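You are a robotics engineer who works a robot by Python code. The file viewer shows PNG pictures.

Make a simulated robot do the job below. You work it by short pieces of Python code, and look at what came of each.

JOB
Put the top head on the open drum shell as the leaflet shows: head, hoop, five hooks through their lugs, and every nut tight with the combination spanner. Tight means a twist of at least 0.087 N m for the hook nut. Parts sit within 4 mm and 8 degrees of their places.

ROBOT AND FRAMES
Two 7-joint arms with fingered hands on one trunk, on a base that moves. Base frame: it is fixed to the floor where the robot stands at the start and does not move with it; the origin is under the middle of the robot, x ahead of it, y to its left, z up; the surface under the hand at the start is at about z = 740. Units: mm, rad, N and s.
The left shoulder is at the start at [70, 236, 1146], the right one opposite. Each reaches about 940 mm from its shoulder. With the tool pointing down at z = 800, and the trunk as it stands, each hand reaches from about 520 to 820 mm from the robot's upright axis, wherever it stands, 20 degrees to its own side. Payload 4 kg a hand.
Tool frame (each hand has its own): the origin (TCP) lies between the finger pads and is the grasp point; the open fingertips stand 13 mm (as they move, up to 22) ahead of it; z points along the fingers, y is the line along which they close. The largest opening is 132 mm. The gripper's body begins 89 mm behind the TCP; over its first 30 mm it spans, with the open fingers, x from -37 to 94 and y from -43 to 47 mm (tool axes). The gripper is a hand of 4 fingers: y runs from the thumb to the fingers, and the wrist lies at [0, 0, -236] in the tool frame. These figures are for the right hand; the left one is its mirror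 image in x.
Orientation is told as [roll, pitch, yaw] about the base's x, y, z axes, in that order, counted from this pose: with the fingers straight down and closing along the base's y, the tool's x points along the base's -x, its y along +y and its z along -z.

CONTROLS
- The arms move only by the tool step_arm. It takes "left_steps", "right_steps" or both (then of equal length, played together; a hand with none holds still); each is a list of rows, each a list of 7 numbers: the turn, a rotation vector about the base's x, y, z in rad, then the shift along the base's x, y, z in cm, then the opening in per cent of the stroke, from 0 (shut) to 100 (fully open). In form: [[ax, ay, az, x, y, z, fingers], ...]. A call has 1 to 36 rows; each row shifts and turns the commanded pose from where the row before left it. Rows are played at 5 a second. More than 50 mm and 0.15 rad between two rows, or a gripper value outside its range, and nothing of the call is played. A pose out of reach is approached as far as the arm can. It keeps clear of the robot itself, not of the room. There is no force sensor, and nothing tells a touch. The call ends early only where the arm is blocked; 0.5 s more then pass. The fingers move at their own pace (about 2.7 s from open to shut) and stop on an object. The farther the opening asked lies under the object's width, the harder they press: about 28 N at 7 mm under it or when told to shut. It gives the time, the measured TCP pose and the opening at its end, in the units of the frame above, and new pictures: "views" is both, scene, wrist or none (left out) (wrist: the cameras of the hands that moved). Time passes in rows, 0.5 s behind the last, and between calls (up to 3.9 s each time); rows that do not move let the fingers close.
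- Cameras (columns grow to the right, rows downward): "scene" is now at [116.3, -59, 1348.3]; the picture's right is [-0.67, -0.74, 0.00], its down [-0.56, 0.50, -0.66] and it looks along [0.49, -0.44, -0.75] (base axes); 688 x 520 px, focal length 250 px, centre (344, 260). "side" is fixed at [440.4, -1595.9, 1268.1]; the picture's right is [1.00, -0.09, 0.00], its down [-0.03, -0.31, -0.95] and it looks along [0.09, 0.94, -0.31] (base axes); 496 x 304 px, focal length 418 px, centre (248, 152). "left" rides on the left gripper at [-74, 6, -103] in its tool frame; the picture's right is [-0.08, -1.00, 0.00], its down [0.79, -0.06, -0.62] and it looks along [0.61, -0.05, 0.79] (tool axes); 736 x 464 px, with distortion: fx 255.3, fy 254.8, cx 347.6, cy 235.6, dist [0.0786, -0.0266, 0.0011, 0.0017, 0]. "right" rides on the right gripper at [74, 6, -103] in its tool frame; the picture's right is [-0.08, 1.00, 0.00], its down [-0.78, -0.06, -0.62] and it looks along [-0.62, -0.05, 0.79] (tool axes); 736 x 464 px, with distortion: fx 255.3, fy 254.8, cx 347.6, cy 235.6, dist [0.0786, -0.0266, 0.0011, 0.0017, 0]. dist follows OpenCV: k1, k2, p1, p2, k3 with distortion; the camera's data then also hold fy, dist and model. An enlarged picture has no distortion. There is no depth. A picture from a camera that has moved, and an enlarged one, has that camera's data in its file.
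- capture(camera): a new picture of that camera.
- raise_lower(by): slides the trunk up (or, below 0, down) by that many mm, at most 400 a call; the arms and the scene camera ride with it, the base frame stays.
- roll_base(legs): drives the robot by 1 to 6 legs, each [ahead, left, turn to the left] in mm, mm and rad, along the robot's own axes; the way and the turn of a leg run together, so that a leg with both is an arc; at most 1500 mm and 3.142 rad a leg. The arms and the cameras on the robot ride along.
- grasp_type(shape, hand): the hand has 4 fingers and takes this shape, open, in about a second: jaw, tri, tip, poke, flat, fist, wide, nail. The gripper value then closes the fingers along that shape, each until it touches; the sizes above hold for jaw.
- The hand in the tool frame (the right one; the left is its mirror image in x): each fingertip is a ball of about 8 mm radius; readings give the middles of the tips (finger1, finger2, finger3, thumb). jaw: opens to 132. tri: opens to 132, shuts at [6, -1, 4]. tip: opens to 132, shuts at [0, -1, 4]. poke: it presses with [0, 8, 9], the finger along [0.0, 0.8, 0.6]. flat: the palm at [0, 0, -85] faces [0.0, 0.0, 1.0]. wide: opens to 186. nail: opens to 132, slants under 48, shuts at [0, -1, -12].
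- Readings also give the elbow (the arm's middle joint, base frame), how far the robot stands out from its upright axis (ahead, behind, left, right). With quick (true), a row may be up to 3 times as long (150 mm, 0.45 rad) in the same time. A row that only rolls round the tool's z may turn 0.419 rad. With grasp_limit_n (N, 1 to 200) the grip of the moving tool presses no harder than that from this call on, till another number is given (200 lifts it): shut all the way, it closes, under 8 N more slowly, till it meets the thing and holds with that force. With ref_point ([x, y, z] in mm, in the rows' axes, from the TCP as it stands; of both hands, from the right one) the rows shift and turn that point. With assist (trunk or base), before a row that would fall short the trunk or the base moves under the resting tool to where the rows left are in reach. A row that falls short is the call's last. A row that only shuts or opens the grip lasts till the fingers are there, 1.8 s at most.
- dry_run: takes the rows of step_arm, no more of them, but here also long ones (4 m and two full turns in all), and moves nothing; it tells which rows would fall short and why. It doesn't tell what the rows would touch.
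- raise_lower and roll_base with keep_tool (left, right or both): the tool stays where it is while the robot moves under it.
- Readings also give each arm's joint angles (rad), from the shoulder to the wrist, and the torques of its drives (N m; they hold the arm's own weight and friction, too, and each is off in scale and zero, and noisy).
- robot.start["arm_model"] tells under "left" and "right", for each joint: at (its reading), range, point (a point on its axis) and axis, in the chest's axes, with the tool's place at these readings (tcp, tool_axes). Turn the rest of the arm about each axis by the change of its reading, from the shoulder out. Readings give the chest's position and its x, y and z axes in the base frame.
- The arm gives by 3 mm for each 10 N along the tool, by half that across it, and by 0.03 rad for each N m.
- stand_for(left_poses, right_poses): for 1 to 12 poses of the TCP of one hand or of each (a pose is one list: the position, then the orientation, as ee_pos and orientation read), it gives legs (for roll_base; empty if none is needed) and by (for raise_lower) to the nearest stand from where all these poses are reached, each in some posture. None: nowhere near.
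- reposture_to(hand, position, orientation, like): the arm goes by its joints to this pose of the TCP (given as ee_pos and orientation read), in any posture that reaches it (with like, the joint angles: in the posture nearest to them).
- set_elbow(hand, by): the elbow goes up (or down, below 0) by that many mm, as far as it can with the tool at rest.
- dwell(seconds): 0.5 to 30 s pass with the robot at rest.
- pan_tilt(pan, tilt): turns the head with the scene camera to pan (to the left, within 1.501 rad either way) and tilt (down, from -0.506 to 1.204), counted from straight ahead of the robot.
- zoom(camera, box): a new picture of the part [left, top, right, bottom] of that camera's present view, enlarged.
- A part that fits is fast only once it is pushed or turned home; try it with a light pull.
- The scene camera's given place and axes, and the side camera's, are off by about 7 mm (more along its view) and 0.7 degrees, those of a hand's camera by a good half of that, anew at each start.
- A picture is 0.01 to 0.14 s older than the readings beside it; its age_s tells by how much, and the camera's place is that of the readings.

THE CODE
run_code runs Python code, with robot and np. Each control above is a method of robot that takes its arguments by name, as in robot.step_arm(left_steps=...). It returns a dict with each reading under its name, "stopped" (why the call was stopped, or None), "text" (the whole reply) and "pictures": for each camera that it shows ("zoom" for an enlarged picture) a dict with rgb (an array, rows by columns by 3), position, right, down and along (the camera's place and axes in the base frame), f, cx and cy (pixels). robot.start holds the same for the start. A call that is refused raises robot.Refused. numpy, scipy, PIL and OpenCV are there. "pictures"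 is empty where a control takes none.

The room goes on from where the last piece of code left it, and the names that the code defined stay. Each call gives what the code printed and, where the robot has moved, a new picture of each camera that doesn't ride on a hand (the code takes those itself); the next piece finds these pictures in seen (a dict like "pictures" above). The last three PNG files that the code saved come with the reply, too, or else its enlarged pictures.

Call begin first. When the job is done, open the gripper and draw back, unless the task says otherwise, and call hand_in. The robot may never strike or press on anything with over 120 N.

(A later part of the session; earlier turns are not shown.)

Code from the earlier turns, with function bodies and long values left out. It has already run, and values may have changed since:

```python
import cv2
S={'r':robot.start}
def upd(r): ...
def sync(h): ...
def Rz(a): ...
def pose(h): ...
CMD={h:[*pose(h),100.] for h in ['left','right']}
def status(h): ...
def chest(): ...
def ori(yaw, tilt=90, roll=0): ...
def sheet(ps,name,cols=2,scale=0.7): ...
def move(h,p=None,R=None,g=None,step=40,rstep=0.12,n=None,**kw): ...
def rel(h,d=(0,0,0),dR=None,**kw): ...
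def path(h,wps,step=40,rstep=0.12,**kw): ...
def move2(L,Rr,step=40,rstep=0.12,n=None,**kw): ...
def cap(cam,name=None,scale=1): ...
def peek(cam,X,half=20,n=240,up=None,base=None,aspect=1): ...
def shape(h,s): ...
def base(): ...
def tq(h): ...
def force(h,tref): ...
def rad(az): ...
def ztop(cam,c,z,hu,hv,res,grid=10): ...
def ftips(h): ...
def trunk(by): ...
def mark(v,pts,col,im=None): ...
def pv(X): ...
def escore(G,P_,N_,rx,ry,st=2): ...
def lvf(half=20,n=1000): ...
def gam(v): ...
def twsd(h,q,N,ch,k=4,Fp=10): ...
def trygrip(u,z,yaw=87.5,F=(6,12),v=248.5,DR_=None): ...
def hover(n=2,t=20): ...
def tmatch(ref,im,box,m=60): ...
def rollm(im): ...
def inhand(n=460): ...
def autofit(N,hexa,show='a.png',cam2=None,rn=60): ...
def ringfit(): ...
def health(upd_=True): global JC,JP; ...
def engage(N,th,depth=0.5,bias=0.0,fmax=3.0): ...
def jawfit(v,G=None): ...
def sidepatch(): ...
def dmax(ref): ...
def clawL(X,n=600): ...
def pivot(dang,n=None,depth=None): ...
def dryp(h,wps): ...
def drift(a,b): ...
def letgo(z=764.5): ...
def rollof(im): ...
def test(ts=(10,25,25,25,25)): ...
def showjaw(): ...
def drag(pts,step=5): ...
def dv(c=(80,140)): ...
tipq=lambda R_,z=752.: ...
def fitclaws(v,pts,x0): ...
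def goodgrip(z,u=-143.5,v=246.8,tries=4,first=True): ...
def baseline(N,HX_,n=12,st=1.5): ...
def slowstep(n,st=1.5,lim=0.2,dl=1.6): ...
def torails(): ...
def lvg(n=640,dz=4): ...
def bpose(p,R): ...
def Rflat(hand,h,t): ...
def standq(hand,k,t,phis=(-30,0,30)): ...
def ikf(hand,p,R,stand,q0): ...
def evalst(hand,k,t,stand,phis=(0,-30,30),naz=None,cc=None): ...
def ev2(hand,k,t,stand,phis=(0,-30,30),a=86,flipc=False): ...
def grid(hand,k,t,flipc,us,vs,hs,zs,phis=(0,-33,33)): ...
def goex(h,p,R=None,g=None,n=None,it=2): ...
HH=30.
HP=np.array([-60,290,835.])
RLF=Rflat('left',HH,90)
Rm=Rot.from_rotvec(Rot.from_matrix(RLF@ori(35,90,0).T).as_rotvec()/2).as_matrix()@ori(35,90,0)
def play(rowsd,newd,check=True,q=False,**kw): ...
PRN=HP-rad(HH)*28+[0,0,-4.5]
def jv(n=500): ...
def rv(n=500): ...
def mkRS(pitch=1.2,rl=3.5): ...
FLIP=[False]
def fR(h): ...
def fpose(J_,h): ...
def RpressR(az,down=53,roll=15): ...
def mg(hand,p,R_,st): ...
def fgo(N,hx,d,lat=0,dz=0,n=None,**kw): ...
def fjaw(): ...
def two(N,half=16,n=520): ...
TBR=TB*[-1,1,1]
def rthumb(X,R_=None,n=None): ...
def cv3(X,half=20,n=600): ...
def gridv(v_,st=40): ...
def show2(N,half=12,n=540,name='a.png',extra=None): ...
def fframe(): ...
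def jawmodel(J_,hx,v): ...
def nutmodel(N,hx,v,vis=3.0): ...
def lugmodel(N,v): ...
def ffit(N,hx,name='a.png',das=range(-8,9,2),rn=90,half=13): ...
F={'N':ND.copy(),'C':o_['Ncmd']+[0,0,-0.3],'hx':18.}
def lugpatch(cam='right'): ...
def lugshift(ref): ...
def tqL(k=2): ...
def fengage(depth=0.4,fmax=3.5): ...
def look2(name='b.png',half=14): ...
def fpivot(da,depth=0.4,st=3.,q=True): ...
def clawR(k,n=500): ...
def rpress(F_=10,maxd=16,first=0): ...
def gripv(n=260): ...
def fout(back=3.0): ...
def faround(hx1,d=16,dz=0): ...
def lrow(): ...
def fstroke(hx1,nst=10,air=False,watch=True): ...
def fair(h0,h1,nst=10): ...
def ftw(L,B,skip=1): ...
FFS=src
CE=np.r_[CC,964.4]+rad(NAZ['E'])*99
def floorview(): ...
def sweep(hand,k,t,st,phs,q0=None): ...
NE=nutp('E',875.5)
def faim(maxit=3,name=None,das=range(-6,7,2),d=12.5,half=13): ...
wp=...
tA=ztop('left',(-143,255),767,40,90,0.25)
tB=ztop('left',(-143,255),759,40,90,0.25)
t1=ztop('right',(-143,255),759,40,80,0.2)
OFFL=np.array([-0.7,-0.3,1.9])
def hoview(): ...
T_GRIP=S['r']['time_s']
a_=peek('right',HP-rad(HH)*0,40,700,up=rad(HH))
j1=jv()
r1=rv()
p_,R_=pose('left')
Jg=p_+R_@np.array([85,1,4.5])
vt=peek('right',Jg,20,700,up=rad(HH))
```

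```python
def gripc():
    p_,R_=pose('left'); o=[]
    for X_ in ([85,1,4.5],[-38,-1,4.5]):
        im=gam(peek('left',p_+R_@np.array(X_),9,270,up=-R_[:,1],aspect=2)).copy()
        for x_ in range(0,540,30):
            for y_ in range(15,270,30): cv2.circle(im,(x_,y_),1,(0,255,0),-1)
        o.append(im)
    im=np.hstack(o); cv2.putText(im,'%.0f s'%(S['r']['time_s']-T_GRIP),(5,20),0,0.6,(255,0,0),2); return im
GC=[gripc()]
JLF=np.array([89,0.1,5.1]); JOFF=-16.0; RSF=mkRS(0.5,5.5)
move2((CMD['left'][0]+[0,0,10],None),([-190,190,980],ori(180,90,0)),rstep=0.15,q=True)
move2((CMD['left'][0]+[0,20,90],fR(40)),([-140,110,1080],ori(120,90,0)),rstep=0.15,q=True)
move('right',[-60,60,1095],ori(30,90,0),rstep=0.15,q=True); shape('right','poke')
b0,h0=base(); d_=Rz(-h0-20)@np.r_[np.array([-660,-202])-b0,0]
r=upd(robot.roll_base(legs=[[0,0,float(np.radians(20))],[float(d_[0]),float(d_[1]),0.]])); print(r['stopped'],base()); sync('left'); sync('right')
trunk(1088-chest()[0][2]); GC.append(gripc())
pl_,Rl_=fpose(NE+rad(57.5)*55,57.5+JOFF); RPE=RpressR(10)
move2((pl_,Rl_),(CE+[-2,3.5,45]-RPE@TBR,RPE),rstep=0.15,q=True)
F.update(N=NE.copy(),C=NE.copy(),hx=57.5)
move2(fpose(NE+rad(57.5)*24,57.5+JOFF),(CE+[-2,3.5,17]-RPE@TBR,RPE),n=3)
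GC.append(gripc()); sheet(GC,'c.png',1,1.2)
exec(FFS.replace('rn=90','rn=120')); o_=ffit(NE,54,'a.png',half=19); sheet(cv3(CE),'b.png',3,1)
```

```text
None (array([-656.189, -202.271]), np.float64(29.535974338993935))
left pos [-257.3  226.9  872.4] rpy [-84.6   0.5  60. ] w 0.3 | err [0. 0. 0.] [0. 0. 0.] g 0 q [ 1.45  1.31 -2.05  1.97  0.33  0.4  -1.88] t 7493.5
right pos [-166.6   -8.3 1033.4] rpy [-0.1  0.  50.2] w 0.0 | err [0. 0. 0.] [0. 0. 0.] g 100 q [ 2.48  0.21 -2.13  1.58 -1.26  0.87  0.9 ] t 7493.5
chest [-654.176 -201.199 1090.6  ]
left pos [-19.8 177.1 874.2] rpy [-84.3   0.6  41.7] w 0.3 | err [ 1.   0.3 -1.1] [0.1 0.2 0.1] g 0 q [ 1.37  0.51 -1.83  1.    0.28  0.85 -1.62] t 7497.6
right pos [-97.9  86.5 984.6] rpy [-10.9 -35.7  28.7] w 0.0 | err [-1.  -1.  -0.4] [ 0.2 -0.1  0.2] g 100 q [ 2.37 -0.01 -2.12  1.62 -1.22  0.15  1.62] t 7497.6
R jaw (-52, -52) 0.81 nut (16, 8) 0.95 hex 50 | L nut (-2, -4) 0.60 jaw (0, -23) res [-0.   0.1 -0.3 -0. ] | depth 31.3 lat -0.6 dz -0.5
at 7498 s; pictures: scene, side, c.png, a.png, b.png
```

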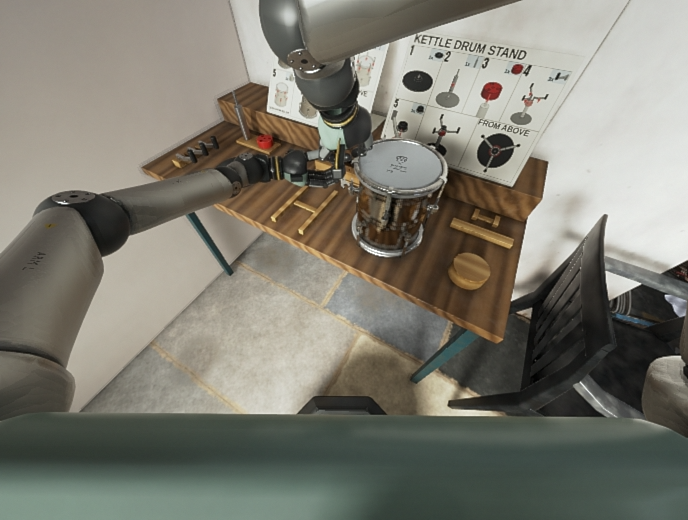

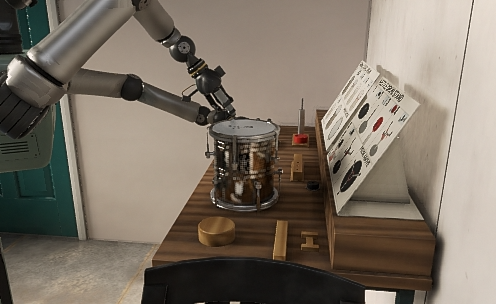

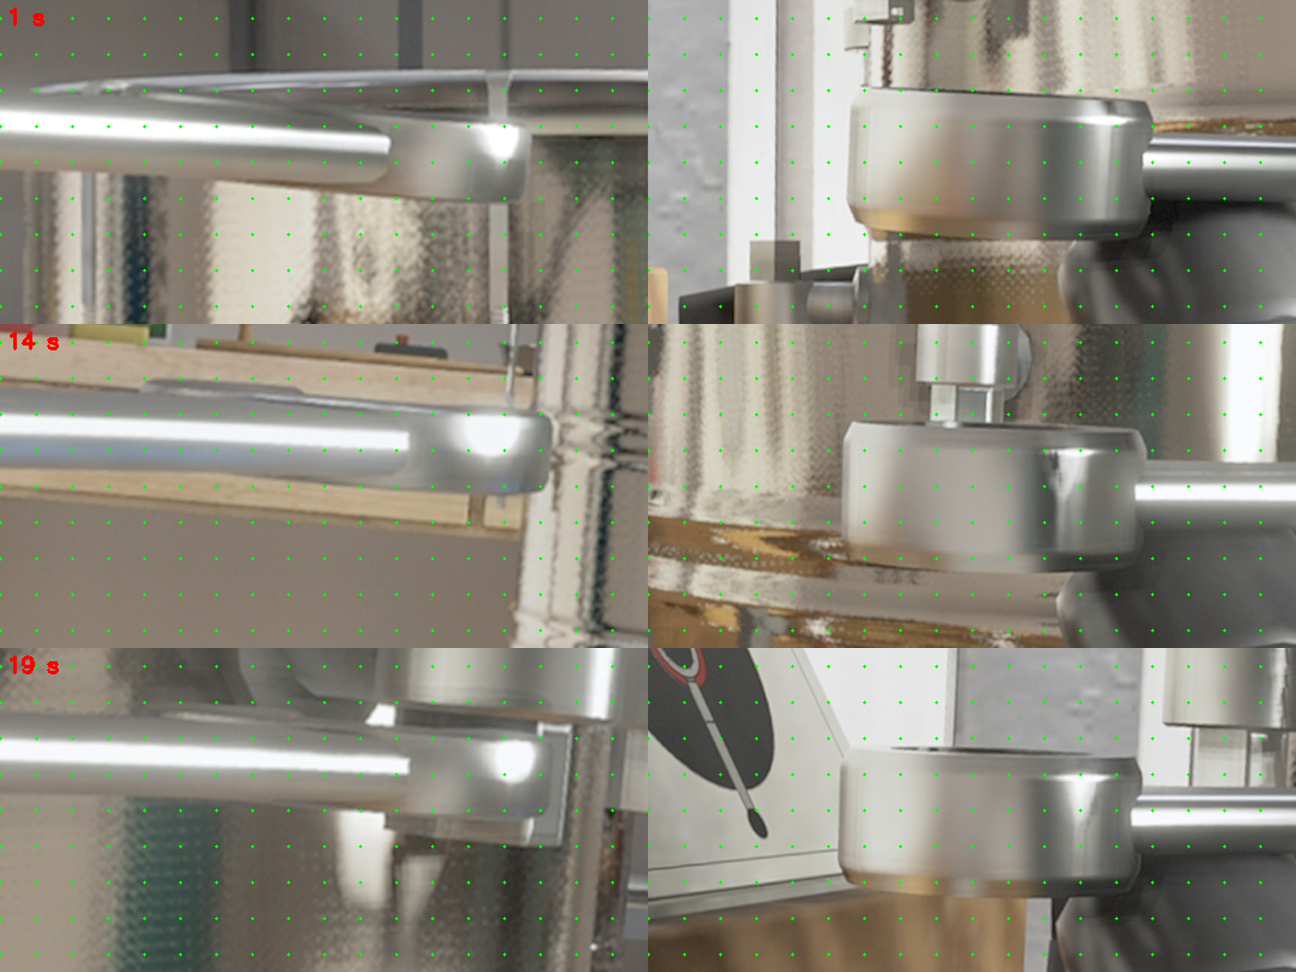

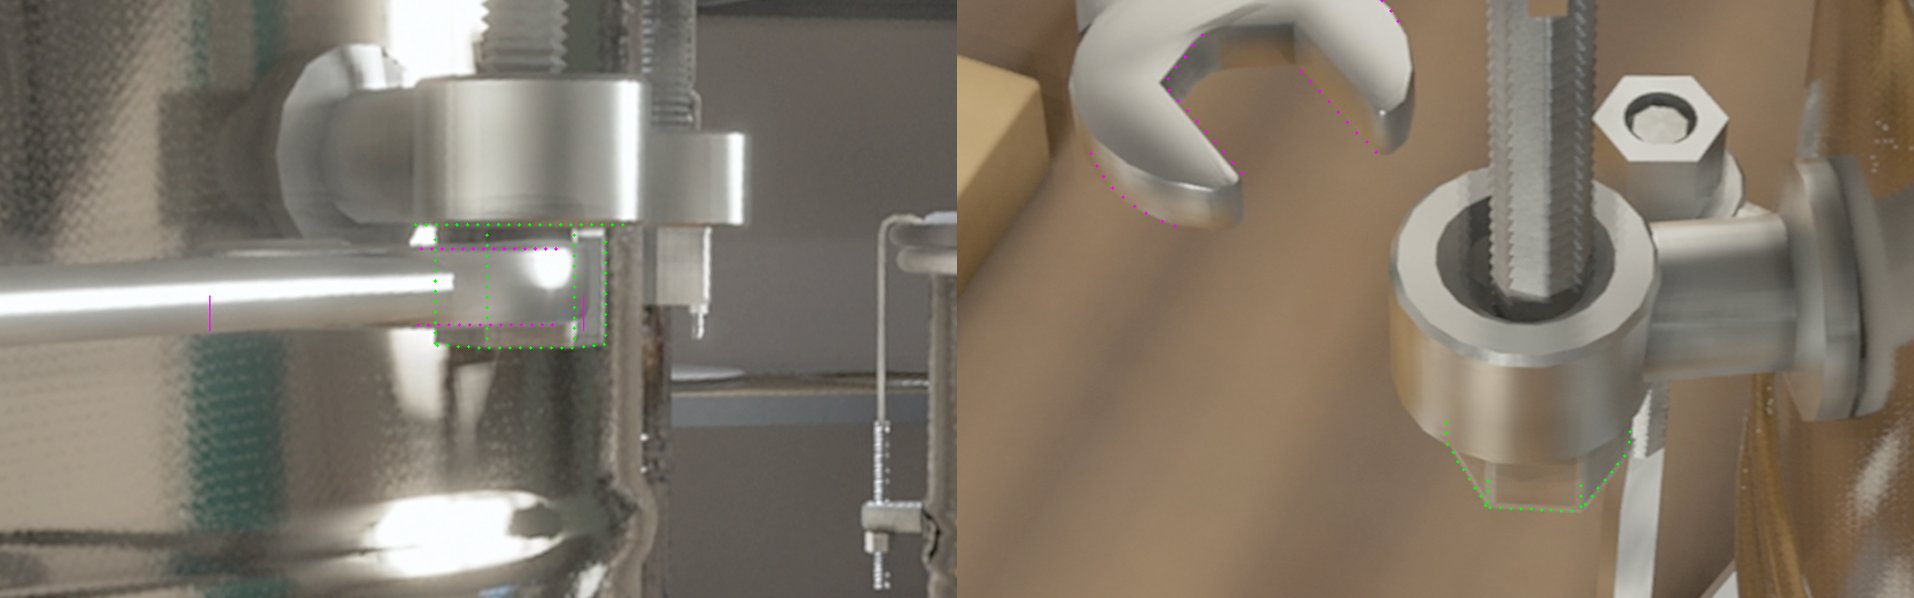

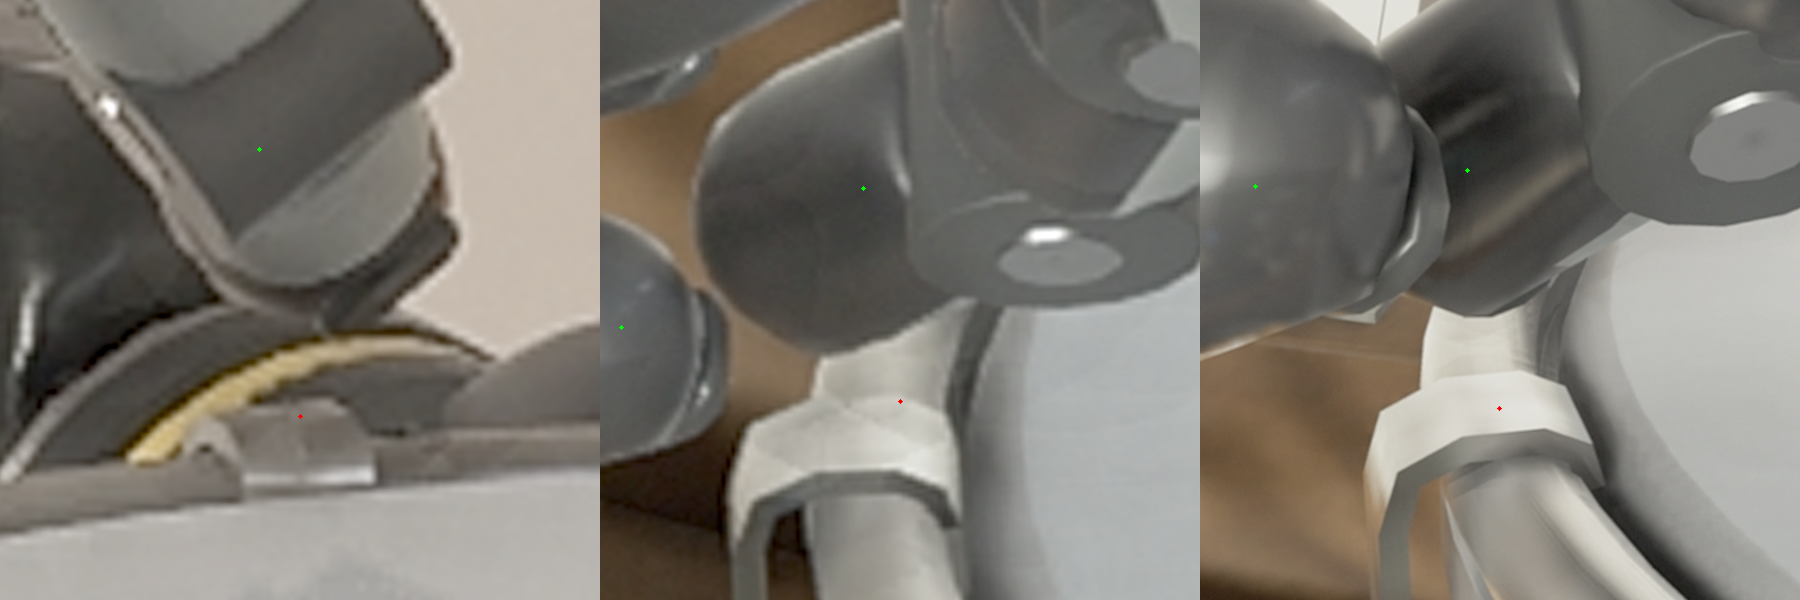

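```python
Nc=o_['Ncmd'].copy(); JL0=JLF.copy()
JLF=np.array([88.6,-1.7,4.0]); RSF=mkRS(-1.0,5.0); Nc=Nc+CMD['left'][1]@(JLF-JL0)*0
F.update(C=Nc+CMD['left'][1]@(JLF-JL0)+[0,0,-0.3],hx=50.); t1r=tq('right'); ref=sidepatch()
move2(fpose(F['C']+rad(50)*20,50+JOFF),(CMD['right'][0]+[0.8,-0.3,-11],None),n=4,q=True); print(force('right',t1r).round(1),dmax(ref)[0],F['C'].round(1))
o_=ffit(NE,50,'a.png',range(-4,5,2),half=17); GC.append(gripc())
if o_['ok']:
    F['C']=o_['Ncmd']+[0,0,-0.3]; F['hx']=o_['hex']; fgo(F['C'],F['hx'],13.5,n=2); o2_=ffit(NE,F['hx'],'b.png',(0,),half=15); print(F['C'].round(1),o2_['Ncmd'].round(1))
sheet(GC[-2:],'c.png',1,1.2)
```

```text
[ 0.8 -0.9 14.7] 0.0 [-100.6   88.1  876.6]
R jaw (0, 54) 0.53 nut (16, 72) 0.90 hex 50 | L nut (4, -8) 0.47 jaw (0, -37) res [-0.2  0.3 -1.2 -0.2] | depth 15.1 lat -0.1 dz -2.1
at 7499 s; pictures: scene, side, a.png, c.png
```

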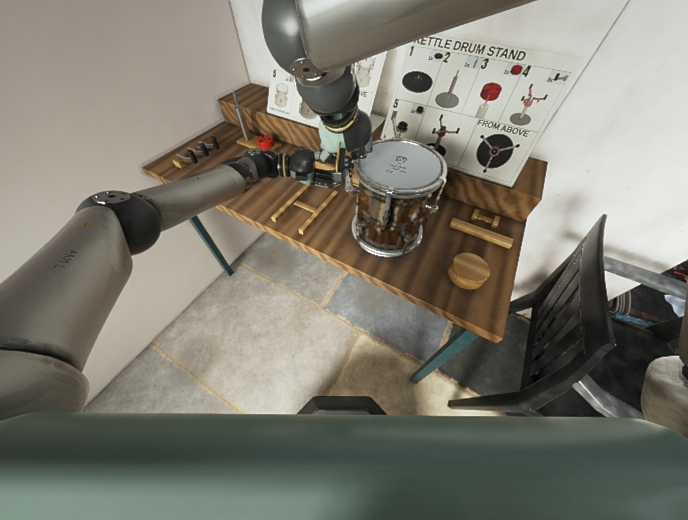

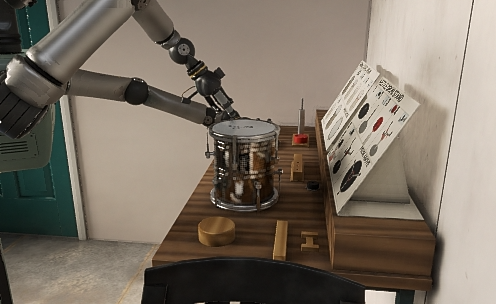

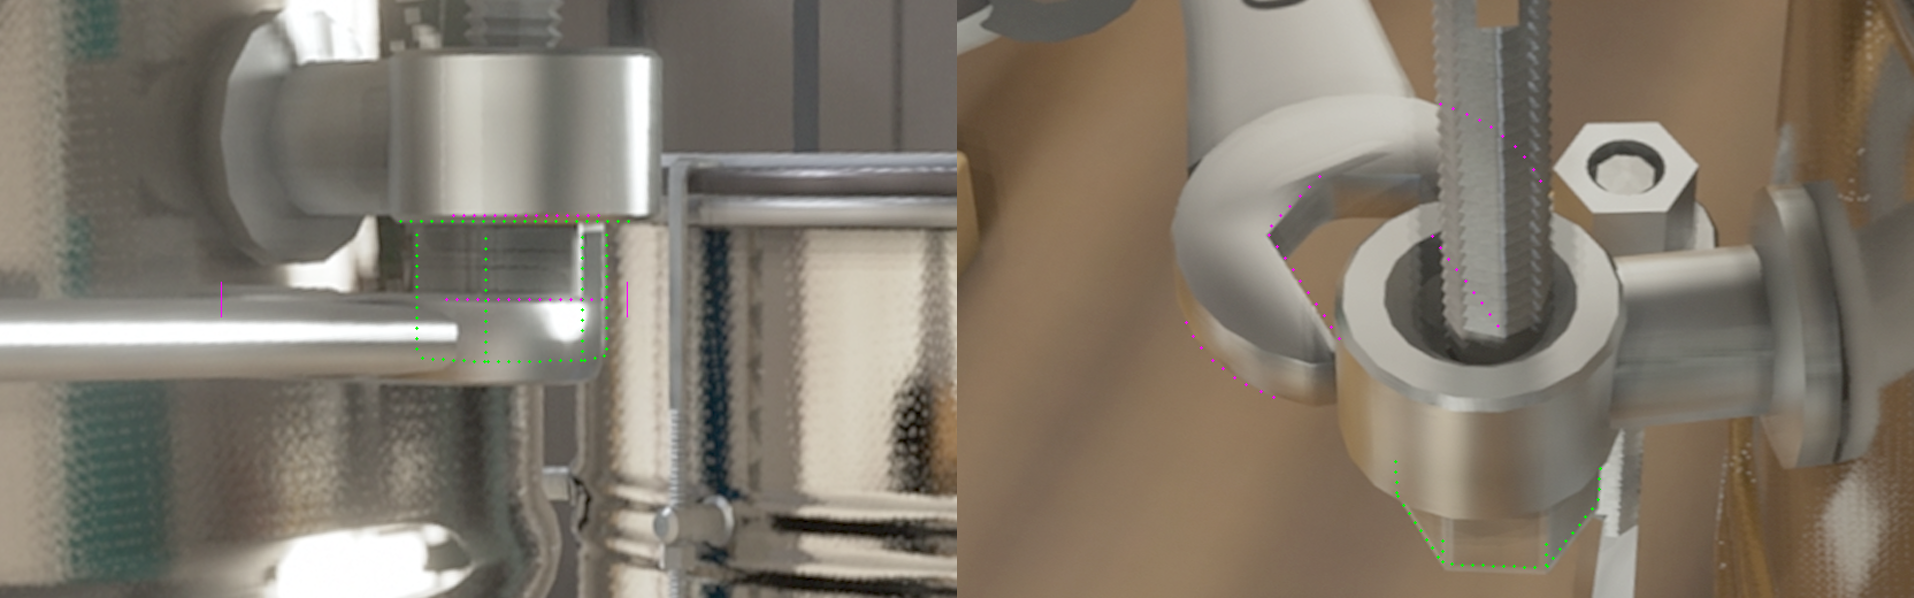

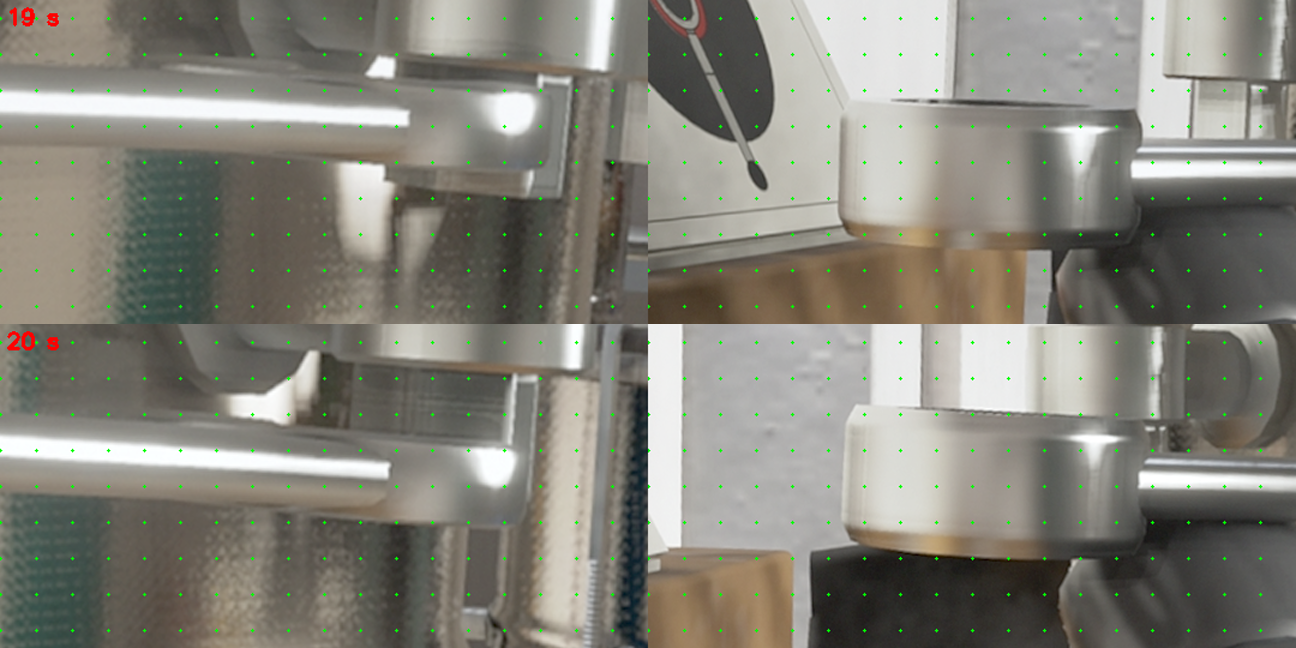

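```python
def fresh():
    r=robot.capture(camera='left')
    if 'left_ee_pos' in r: upd(r)
    return 'left_ee_pos' in r
print(fresh()); g1=gripc()
JLF=np.array([89,0.3,5.3]); RSF=mkRS(0.5,5.3)
FFS2=FFS.replace('rn=90','rn=120').replace("    J_,th=fframe();","    fresh(); J_,th=fframe();").replace("escore(Gl,Pl,Nl,0,50,1)","escore(Gl,Pl,Nl,0,int(1.9*vl['ppm']),1)").replace("+[10*(-1 if FLIP[0] else 1),0]","+[0,0]").replace("w_=np.array([1,1,0.5,1.])","w_=np.array([1,1,0.2,1.])").replace("abs(A@d3-y).max()<1.2","abs(A@d3-y).max()<2.2"); exec(FFS2)
o_=ffit(NE,50,'a.png',range(-4,5,2),half=17); print(o_['Ncmd'].round(1),o_['ok'])
if o_['ok']:
    F['C']=o_['Ncmd']+[0,0,-0.3]; F['hx']=o_['hex']; fgo(F['C'],F['hx'],17,n=2); o2_=ffit(NE,F['hx'],'b.png',(0,),half=16); print(F['C'].round(1),o2_['Ncmd'].round(1))
sheet([g1,gripc()],'c.png',1,1.2)
```

```text
False
R jaw (-20, 32) 0.54 nut (16, 72) 0.92 hex 50 | L nut (2, -14) 0.49 jaw (0, 4) res [ 0.  -0.   1.1  0. ] | depth 18.7 lat 1.2 dz 2.7
[-100.5   88.8  877.2] True
R jaw (118, 20) 0.50 nut (32, 76) 0.98 hex 50 | L nut (54, -12) 0.46 jaw (0, 1) res [ 0.1 -0.1  3.9  0.1] | depth 13.3 lat 8.2 dz 0.3
[-100.5   88.8  876.9] [-104.4   97.   877.2]
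at 7500 s; pictures: scene, side, a.png, b.png, c.png
```

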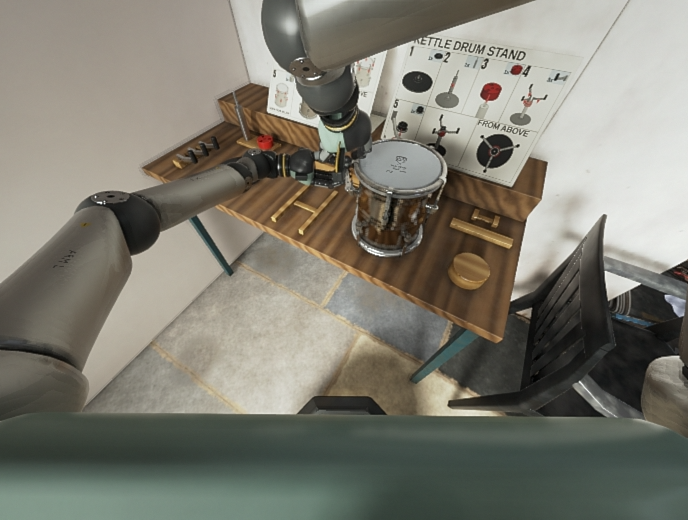

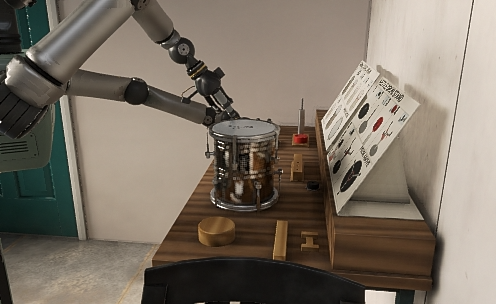

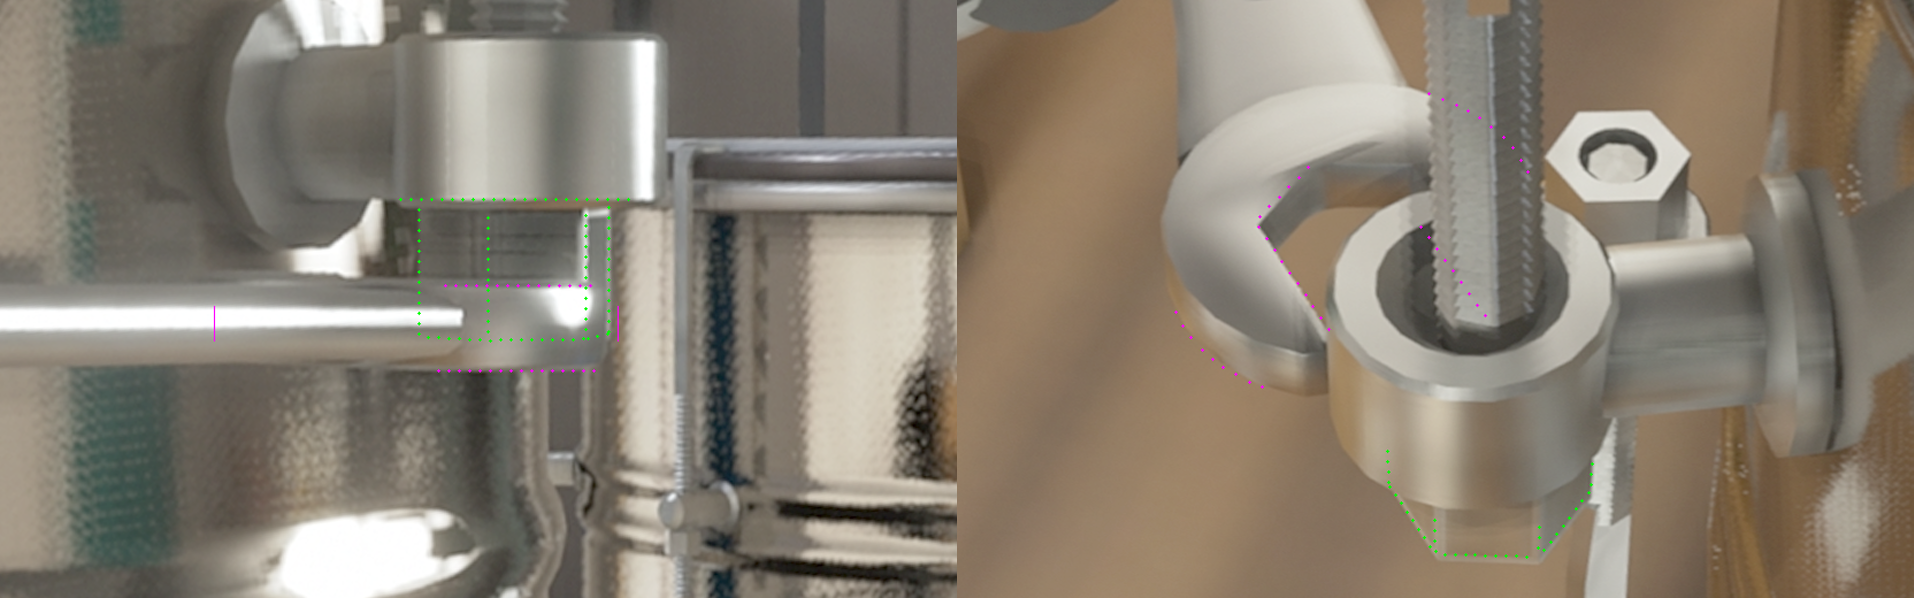

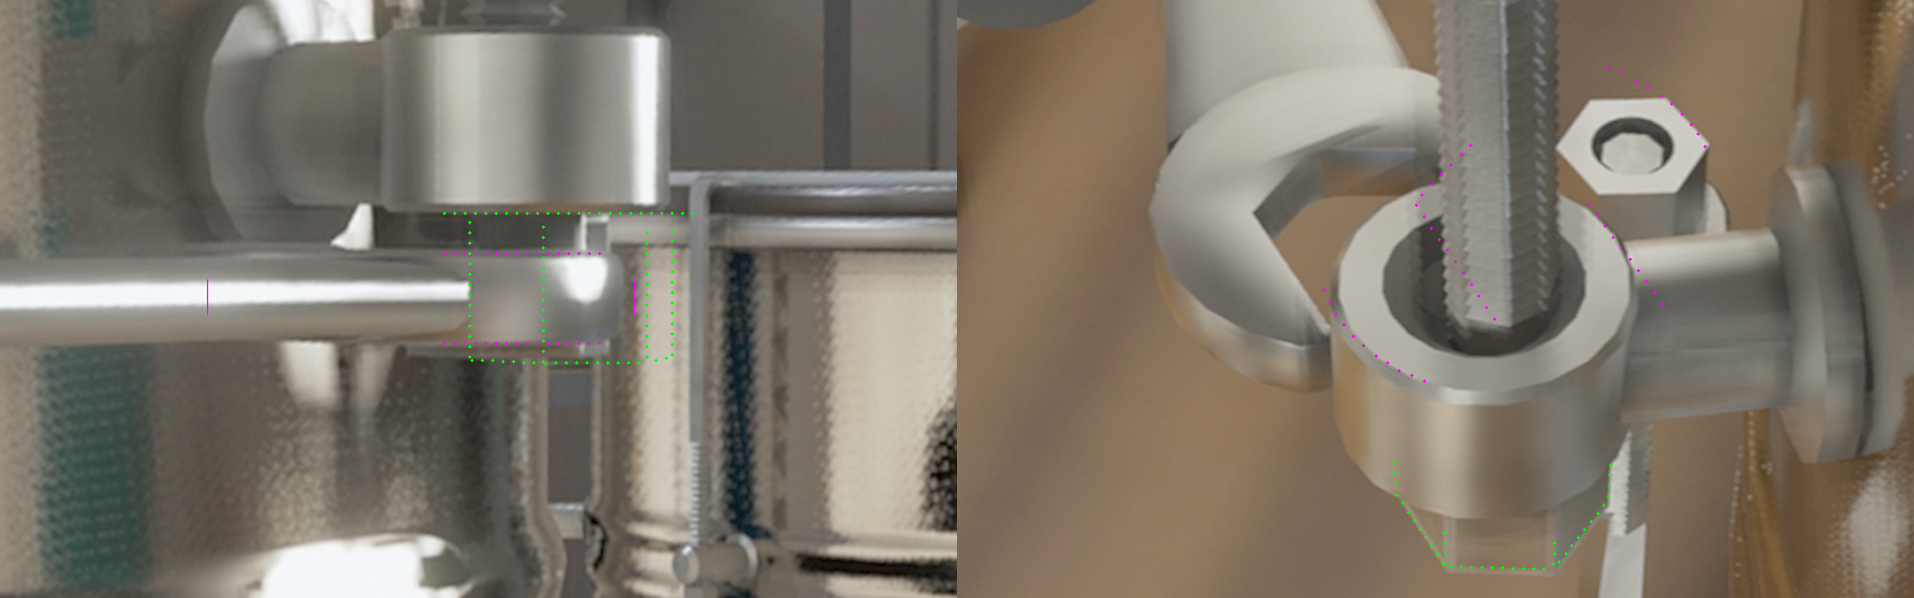

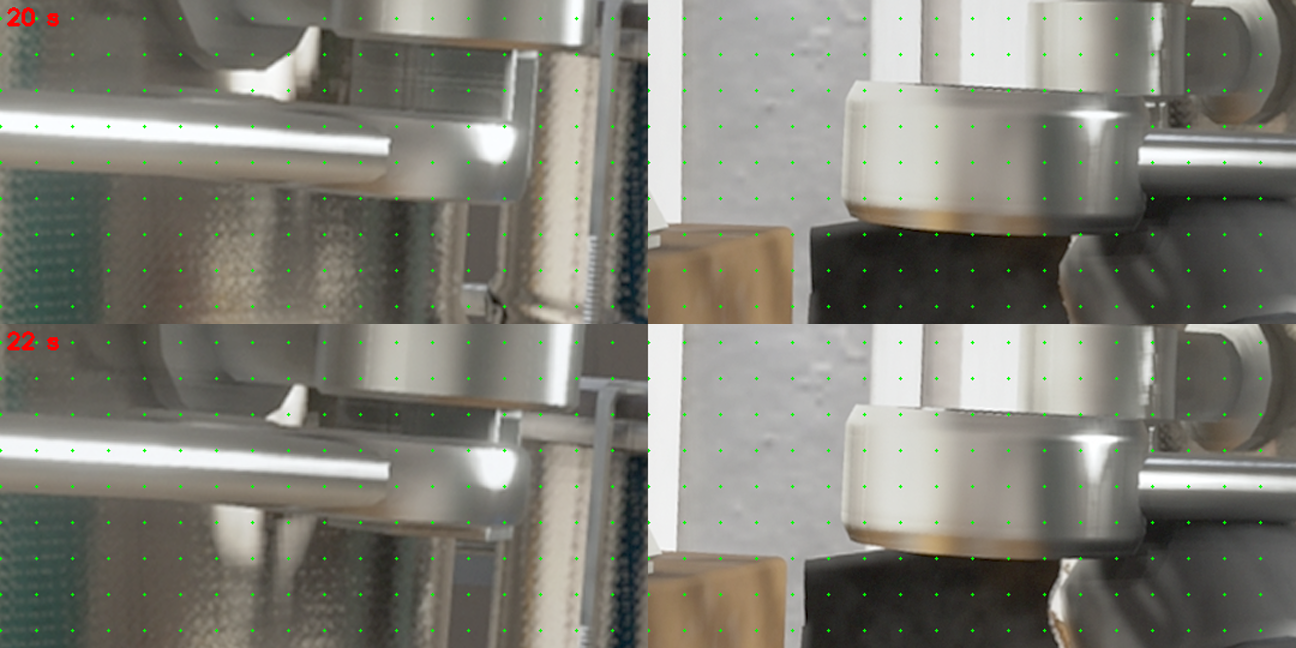

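```python
F['C'][2]+=0.2; GC=[gripc()]
def qstroke(hx1,parts=2,st=3.0):
    ref=sidepatch(); h0=F['hx']; ims=[]
    for i in range(parts):
        fpivot((hx1-h0)/parts,st=st); m=dmax(ref)[0]; print('hx %.0f drum %.1f w %.1f'%(F['hx'],m,S['r']['left_grip_width']),end=' | ')
        ims+=look2(None)
        if m>2: print('DRUM MOVED'); break
    print(); return ims
if fengage():
    ims=look2(None); GC.append(gripc()); ims+=qstroke(121); GC.append(gripc()); sheet(ims,'a.png',2,0.9); status('left')
sheet(GC,'c.png',1,1.0)
```

```text
half: push -0.5 side -0.0 up -0.6 drum 0.0
in: push -0.2 side -0.3 up -0.5 drum 0.0
hx 86 drum 0.0 w 0.0 | hx 121 drum 0.2 w 0.0 | 
left pos [-126.7  175.4  876.1] rpy [-84.2   0.6 105. ] w 0.0 | err [ 2.1  1.6 -1.1] [-0.2  0.5 -0.1] g 0 q [ 1.21  0.7  -1.91  2.04  0.96 -0.92 -2.28] t 7510.1
at 7510 s; pictures: scene, side, a.png, c.png
```

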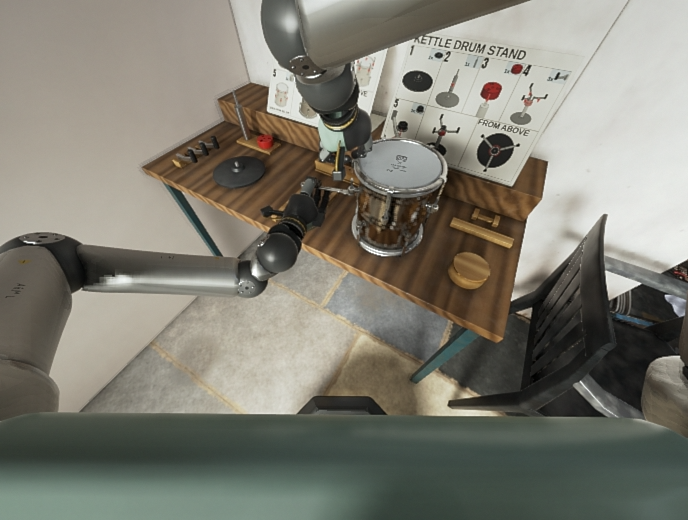

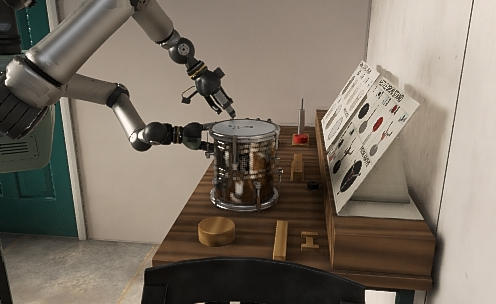

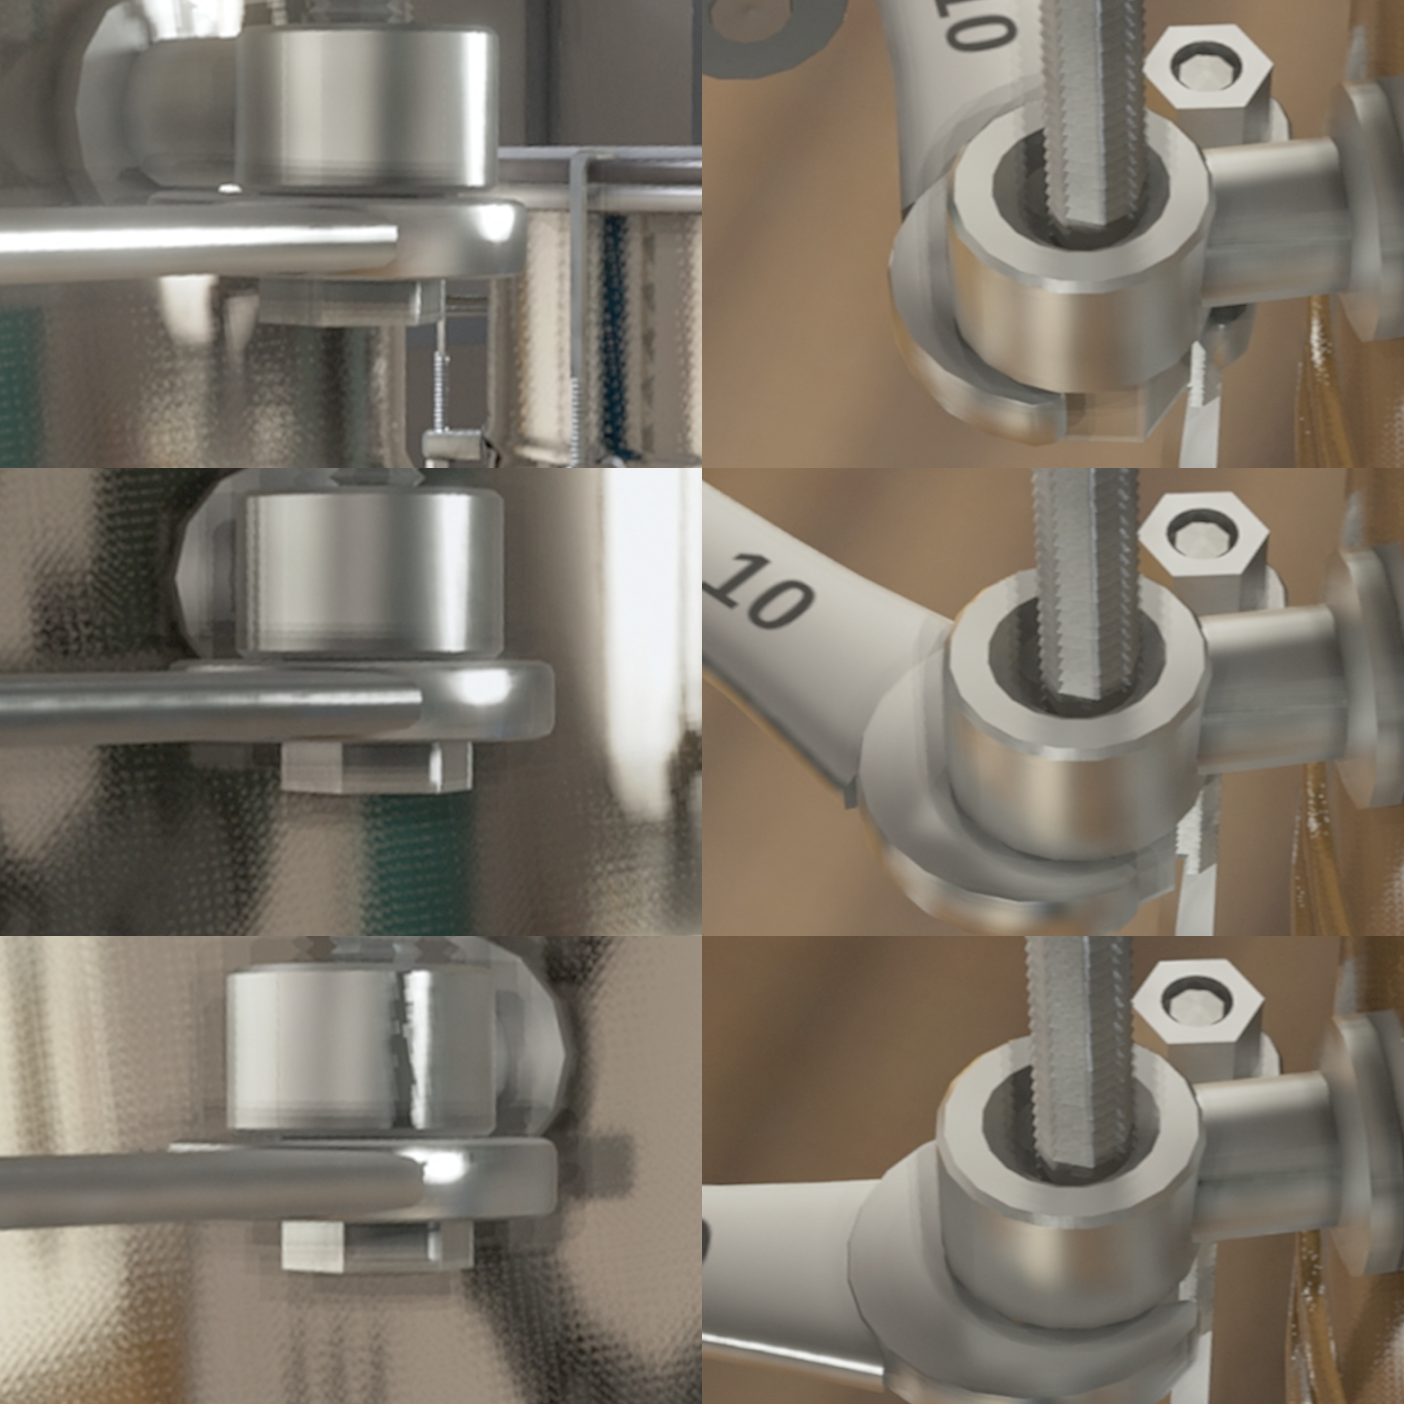

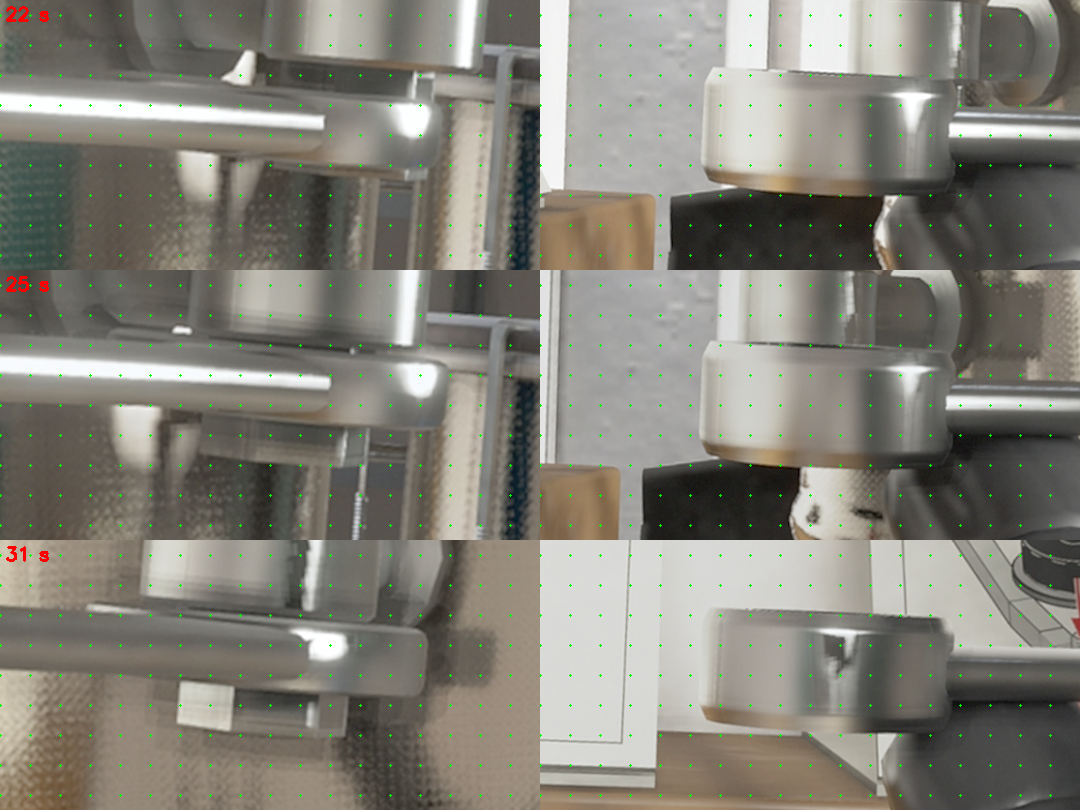

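```python
F['C'][2]-=0.8
def qout(back=3.0,hx1=None,d=24):
    sg=-1 if FLIP[0] else 1; hx=F['hx']-back; P_=lambda h,d_:(*fpose(F['C']+rad(h)*d_,h+sg*JOFF),None,1)
    wp=[P_(hx,0.4),P_(hx,0.6)]+[P_(hx,d_) for d_ in (3,6.5,11,16,20)]
    if hx1 is not None:
        n=int(np.ceil(abs(hx1-hx)/8)); wp+=[P_(h,d) for h in np.linspace(hx,hx1,n+1)[1:]]; hx=hx1
    path('left',wp,q=True); F['hx']=hx
qout(3,57,25); GC=[gripc()]
o_=ffit(NE,57,'a.png',range(-8,9,2),half=19); print(F['C'].round(1),o_['Ncmd'].round(1),o_['ok']); sheet(GC+[clawR('E',270)],'c.png',1,1.0)
```

```text
R jaw (-12, 4) 0.90 nut (22, -98) 0.91 hex 63 | L nut (8, -10) 0.76 jaw (0, -8) res [-0.2  0.4 -9.  -0.2] | depth 12.0 lat -6.2 dz 1.2
[-100.5   88.8  876.3] [-88.1  96.4 877.5] False
at 7514 s; pictures: scene, side, a.png, c.png
```

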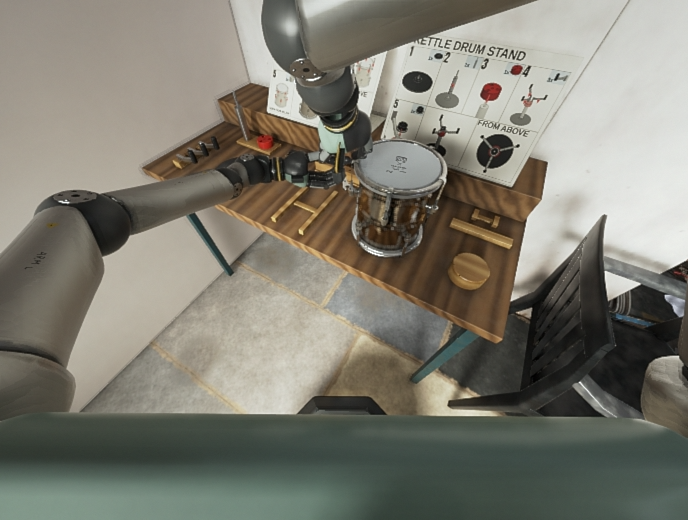

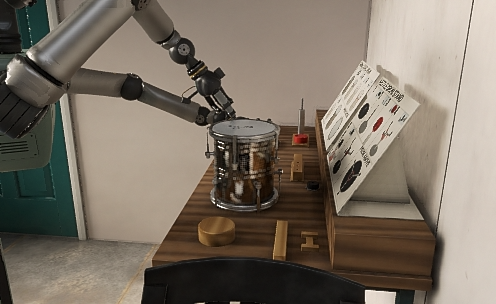

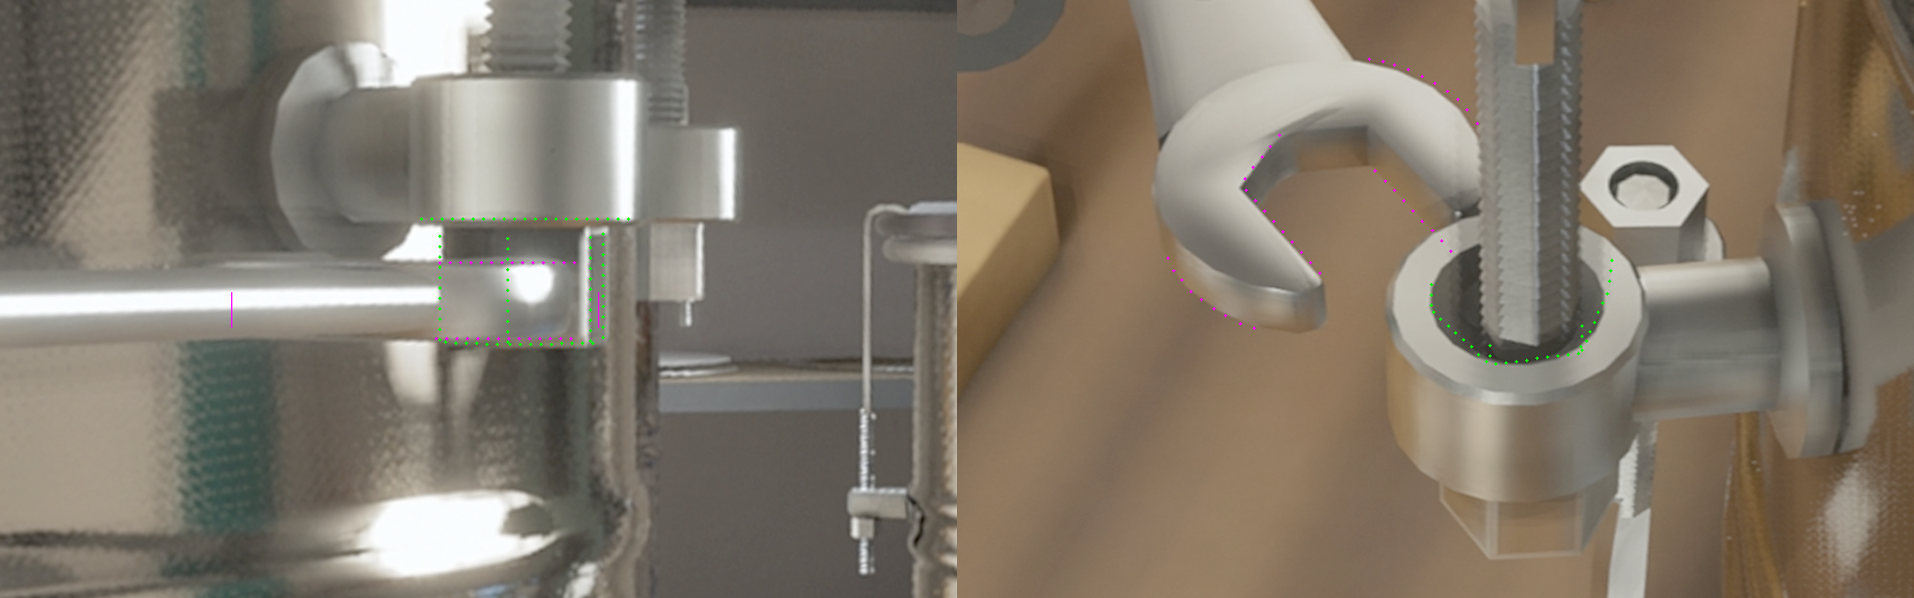

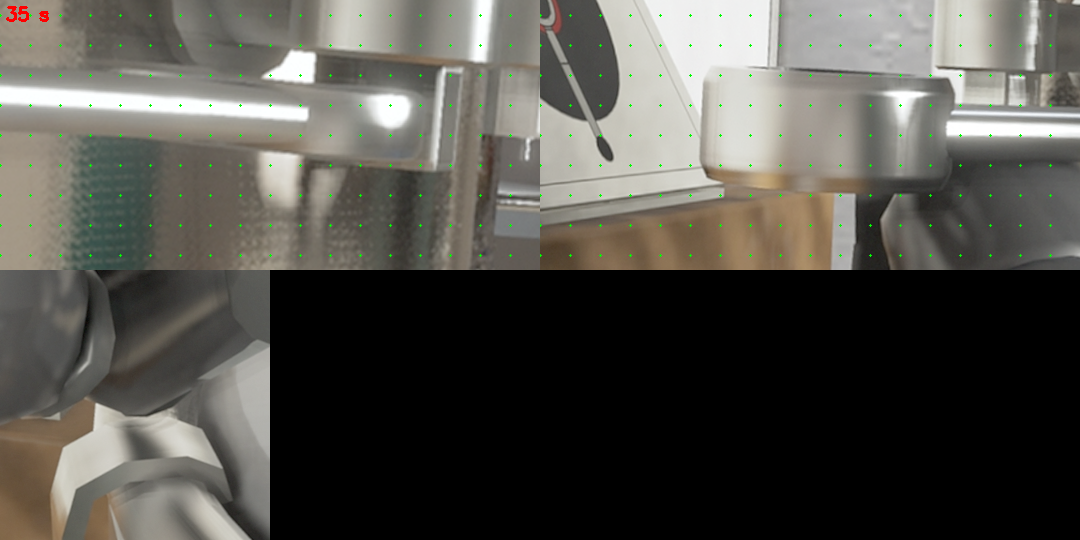

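```python
def escore2(G,P_,N_,c,r):
    c=np.round(c).astype(int); d,s,m=escore(G,P_+c,N_,int(r),int(r),1); _,_,m=escore(G,P_+c,N_,90,90,6); return (int(d[0]+c[0]),int(d[1]+c[1])),s,m
FFS3=FFS2.replace("escore(G,Pj,Nj,rn,rn)","escore2(G,Pj,Nj,np.array(F['pj'])*vr['ppm'],F['rj']*vr['ppm'])").replace("escore(G,Q_,M_,rn,rn)","escore2(G,Q_,M_,np.array(F['pn'])*vr['ppm'],F['rn']*vr['ppm'])").replace("escore(Gl,Ql,Ml,70,60)","escore(Gl,Ql,Ml,int(F['rl']*vl['ppm']),int(3*vl['ppm']))"); exec(FFS3)
F.update(pj=(-0.8,1),rj=4,pn=(1.6,5),rn=2.2,rl=2.5); JLF=JLF+[0,-0.5,1.2]; JOFF=-16.8
o_=ffit(NE,55,'b.png',range(-6,7,2),half=19); print(F['C'].round(1),o_['Ncmd'].round(1),o_['ok'])
if o_['ok'] and np.linalg.norm(o_['Ncmd']-F['C'])<3:
    F['C']=o_['Ncmd']+[0,0,-0.5]; F['hx']=o_['hex']; fgo(F['C'],F['hx'],16,n=2); ims=look2(None)
    if fengage():
        ims+=look2(None); ims+=qstroke(123,1); GC.append(gripc()); status('left')
    sheet(ims,'a.png',2,0.9); sheet(GC,'c.png',1,1.0)
```

```text
R jaw (-29, 11) 0.90 nut (27, 70) 0.89 hex 59 | L nut (10, -9) 0.77 jaw (0, -1) res [ 0.  -0.1  1.3  0. ] | depth 25.3 lat 2.4 dz 0.7
[-100.5   88.8  876.3] [-101.5   88.7  877.4] True
half: push 0.2 side -0.9 up 0.1 drum 0.0
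in: push 0.4 side -0.7 up 0.2 drum 0.0
hx 123 drum 1.1 w 0.0 | 
left pos [-132.9  173.1  874.8] rpy [-84.6   0.3 106.2] w 0.0 | err [-0.   0.4 -1.8] [ 0.2  0.2 -0. ] g 0 q [ 1.19  0.68 -1.92  2.05  1.05 -0.93 -2.37] t 7523.3
at 7523 s; pictures: scene, side, b.png, a.png, c.png
```

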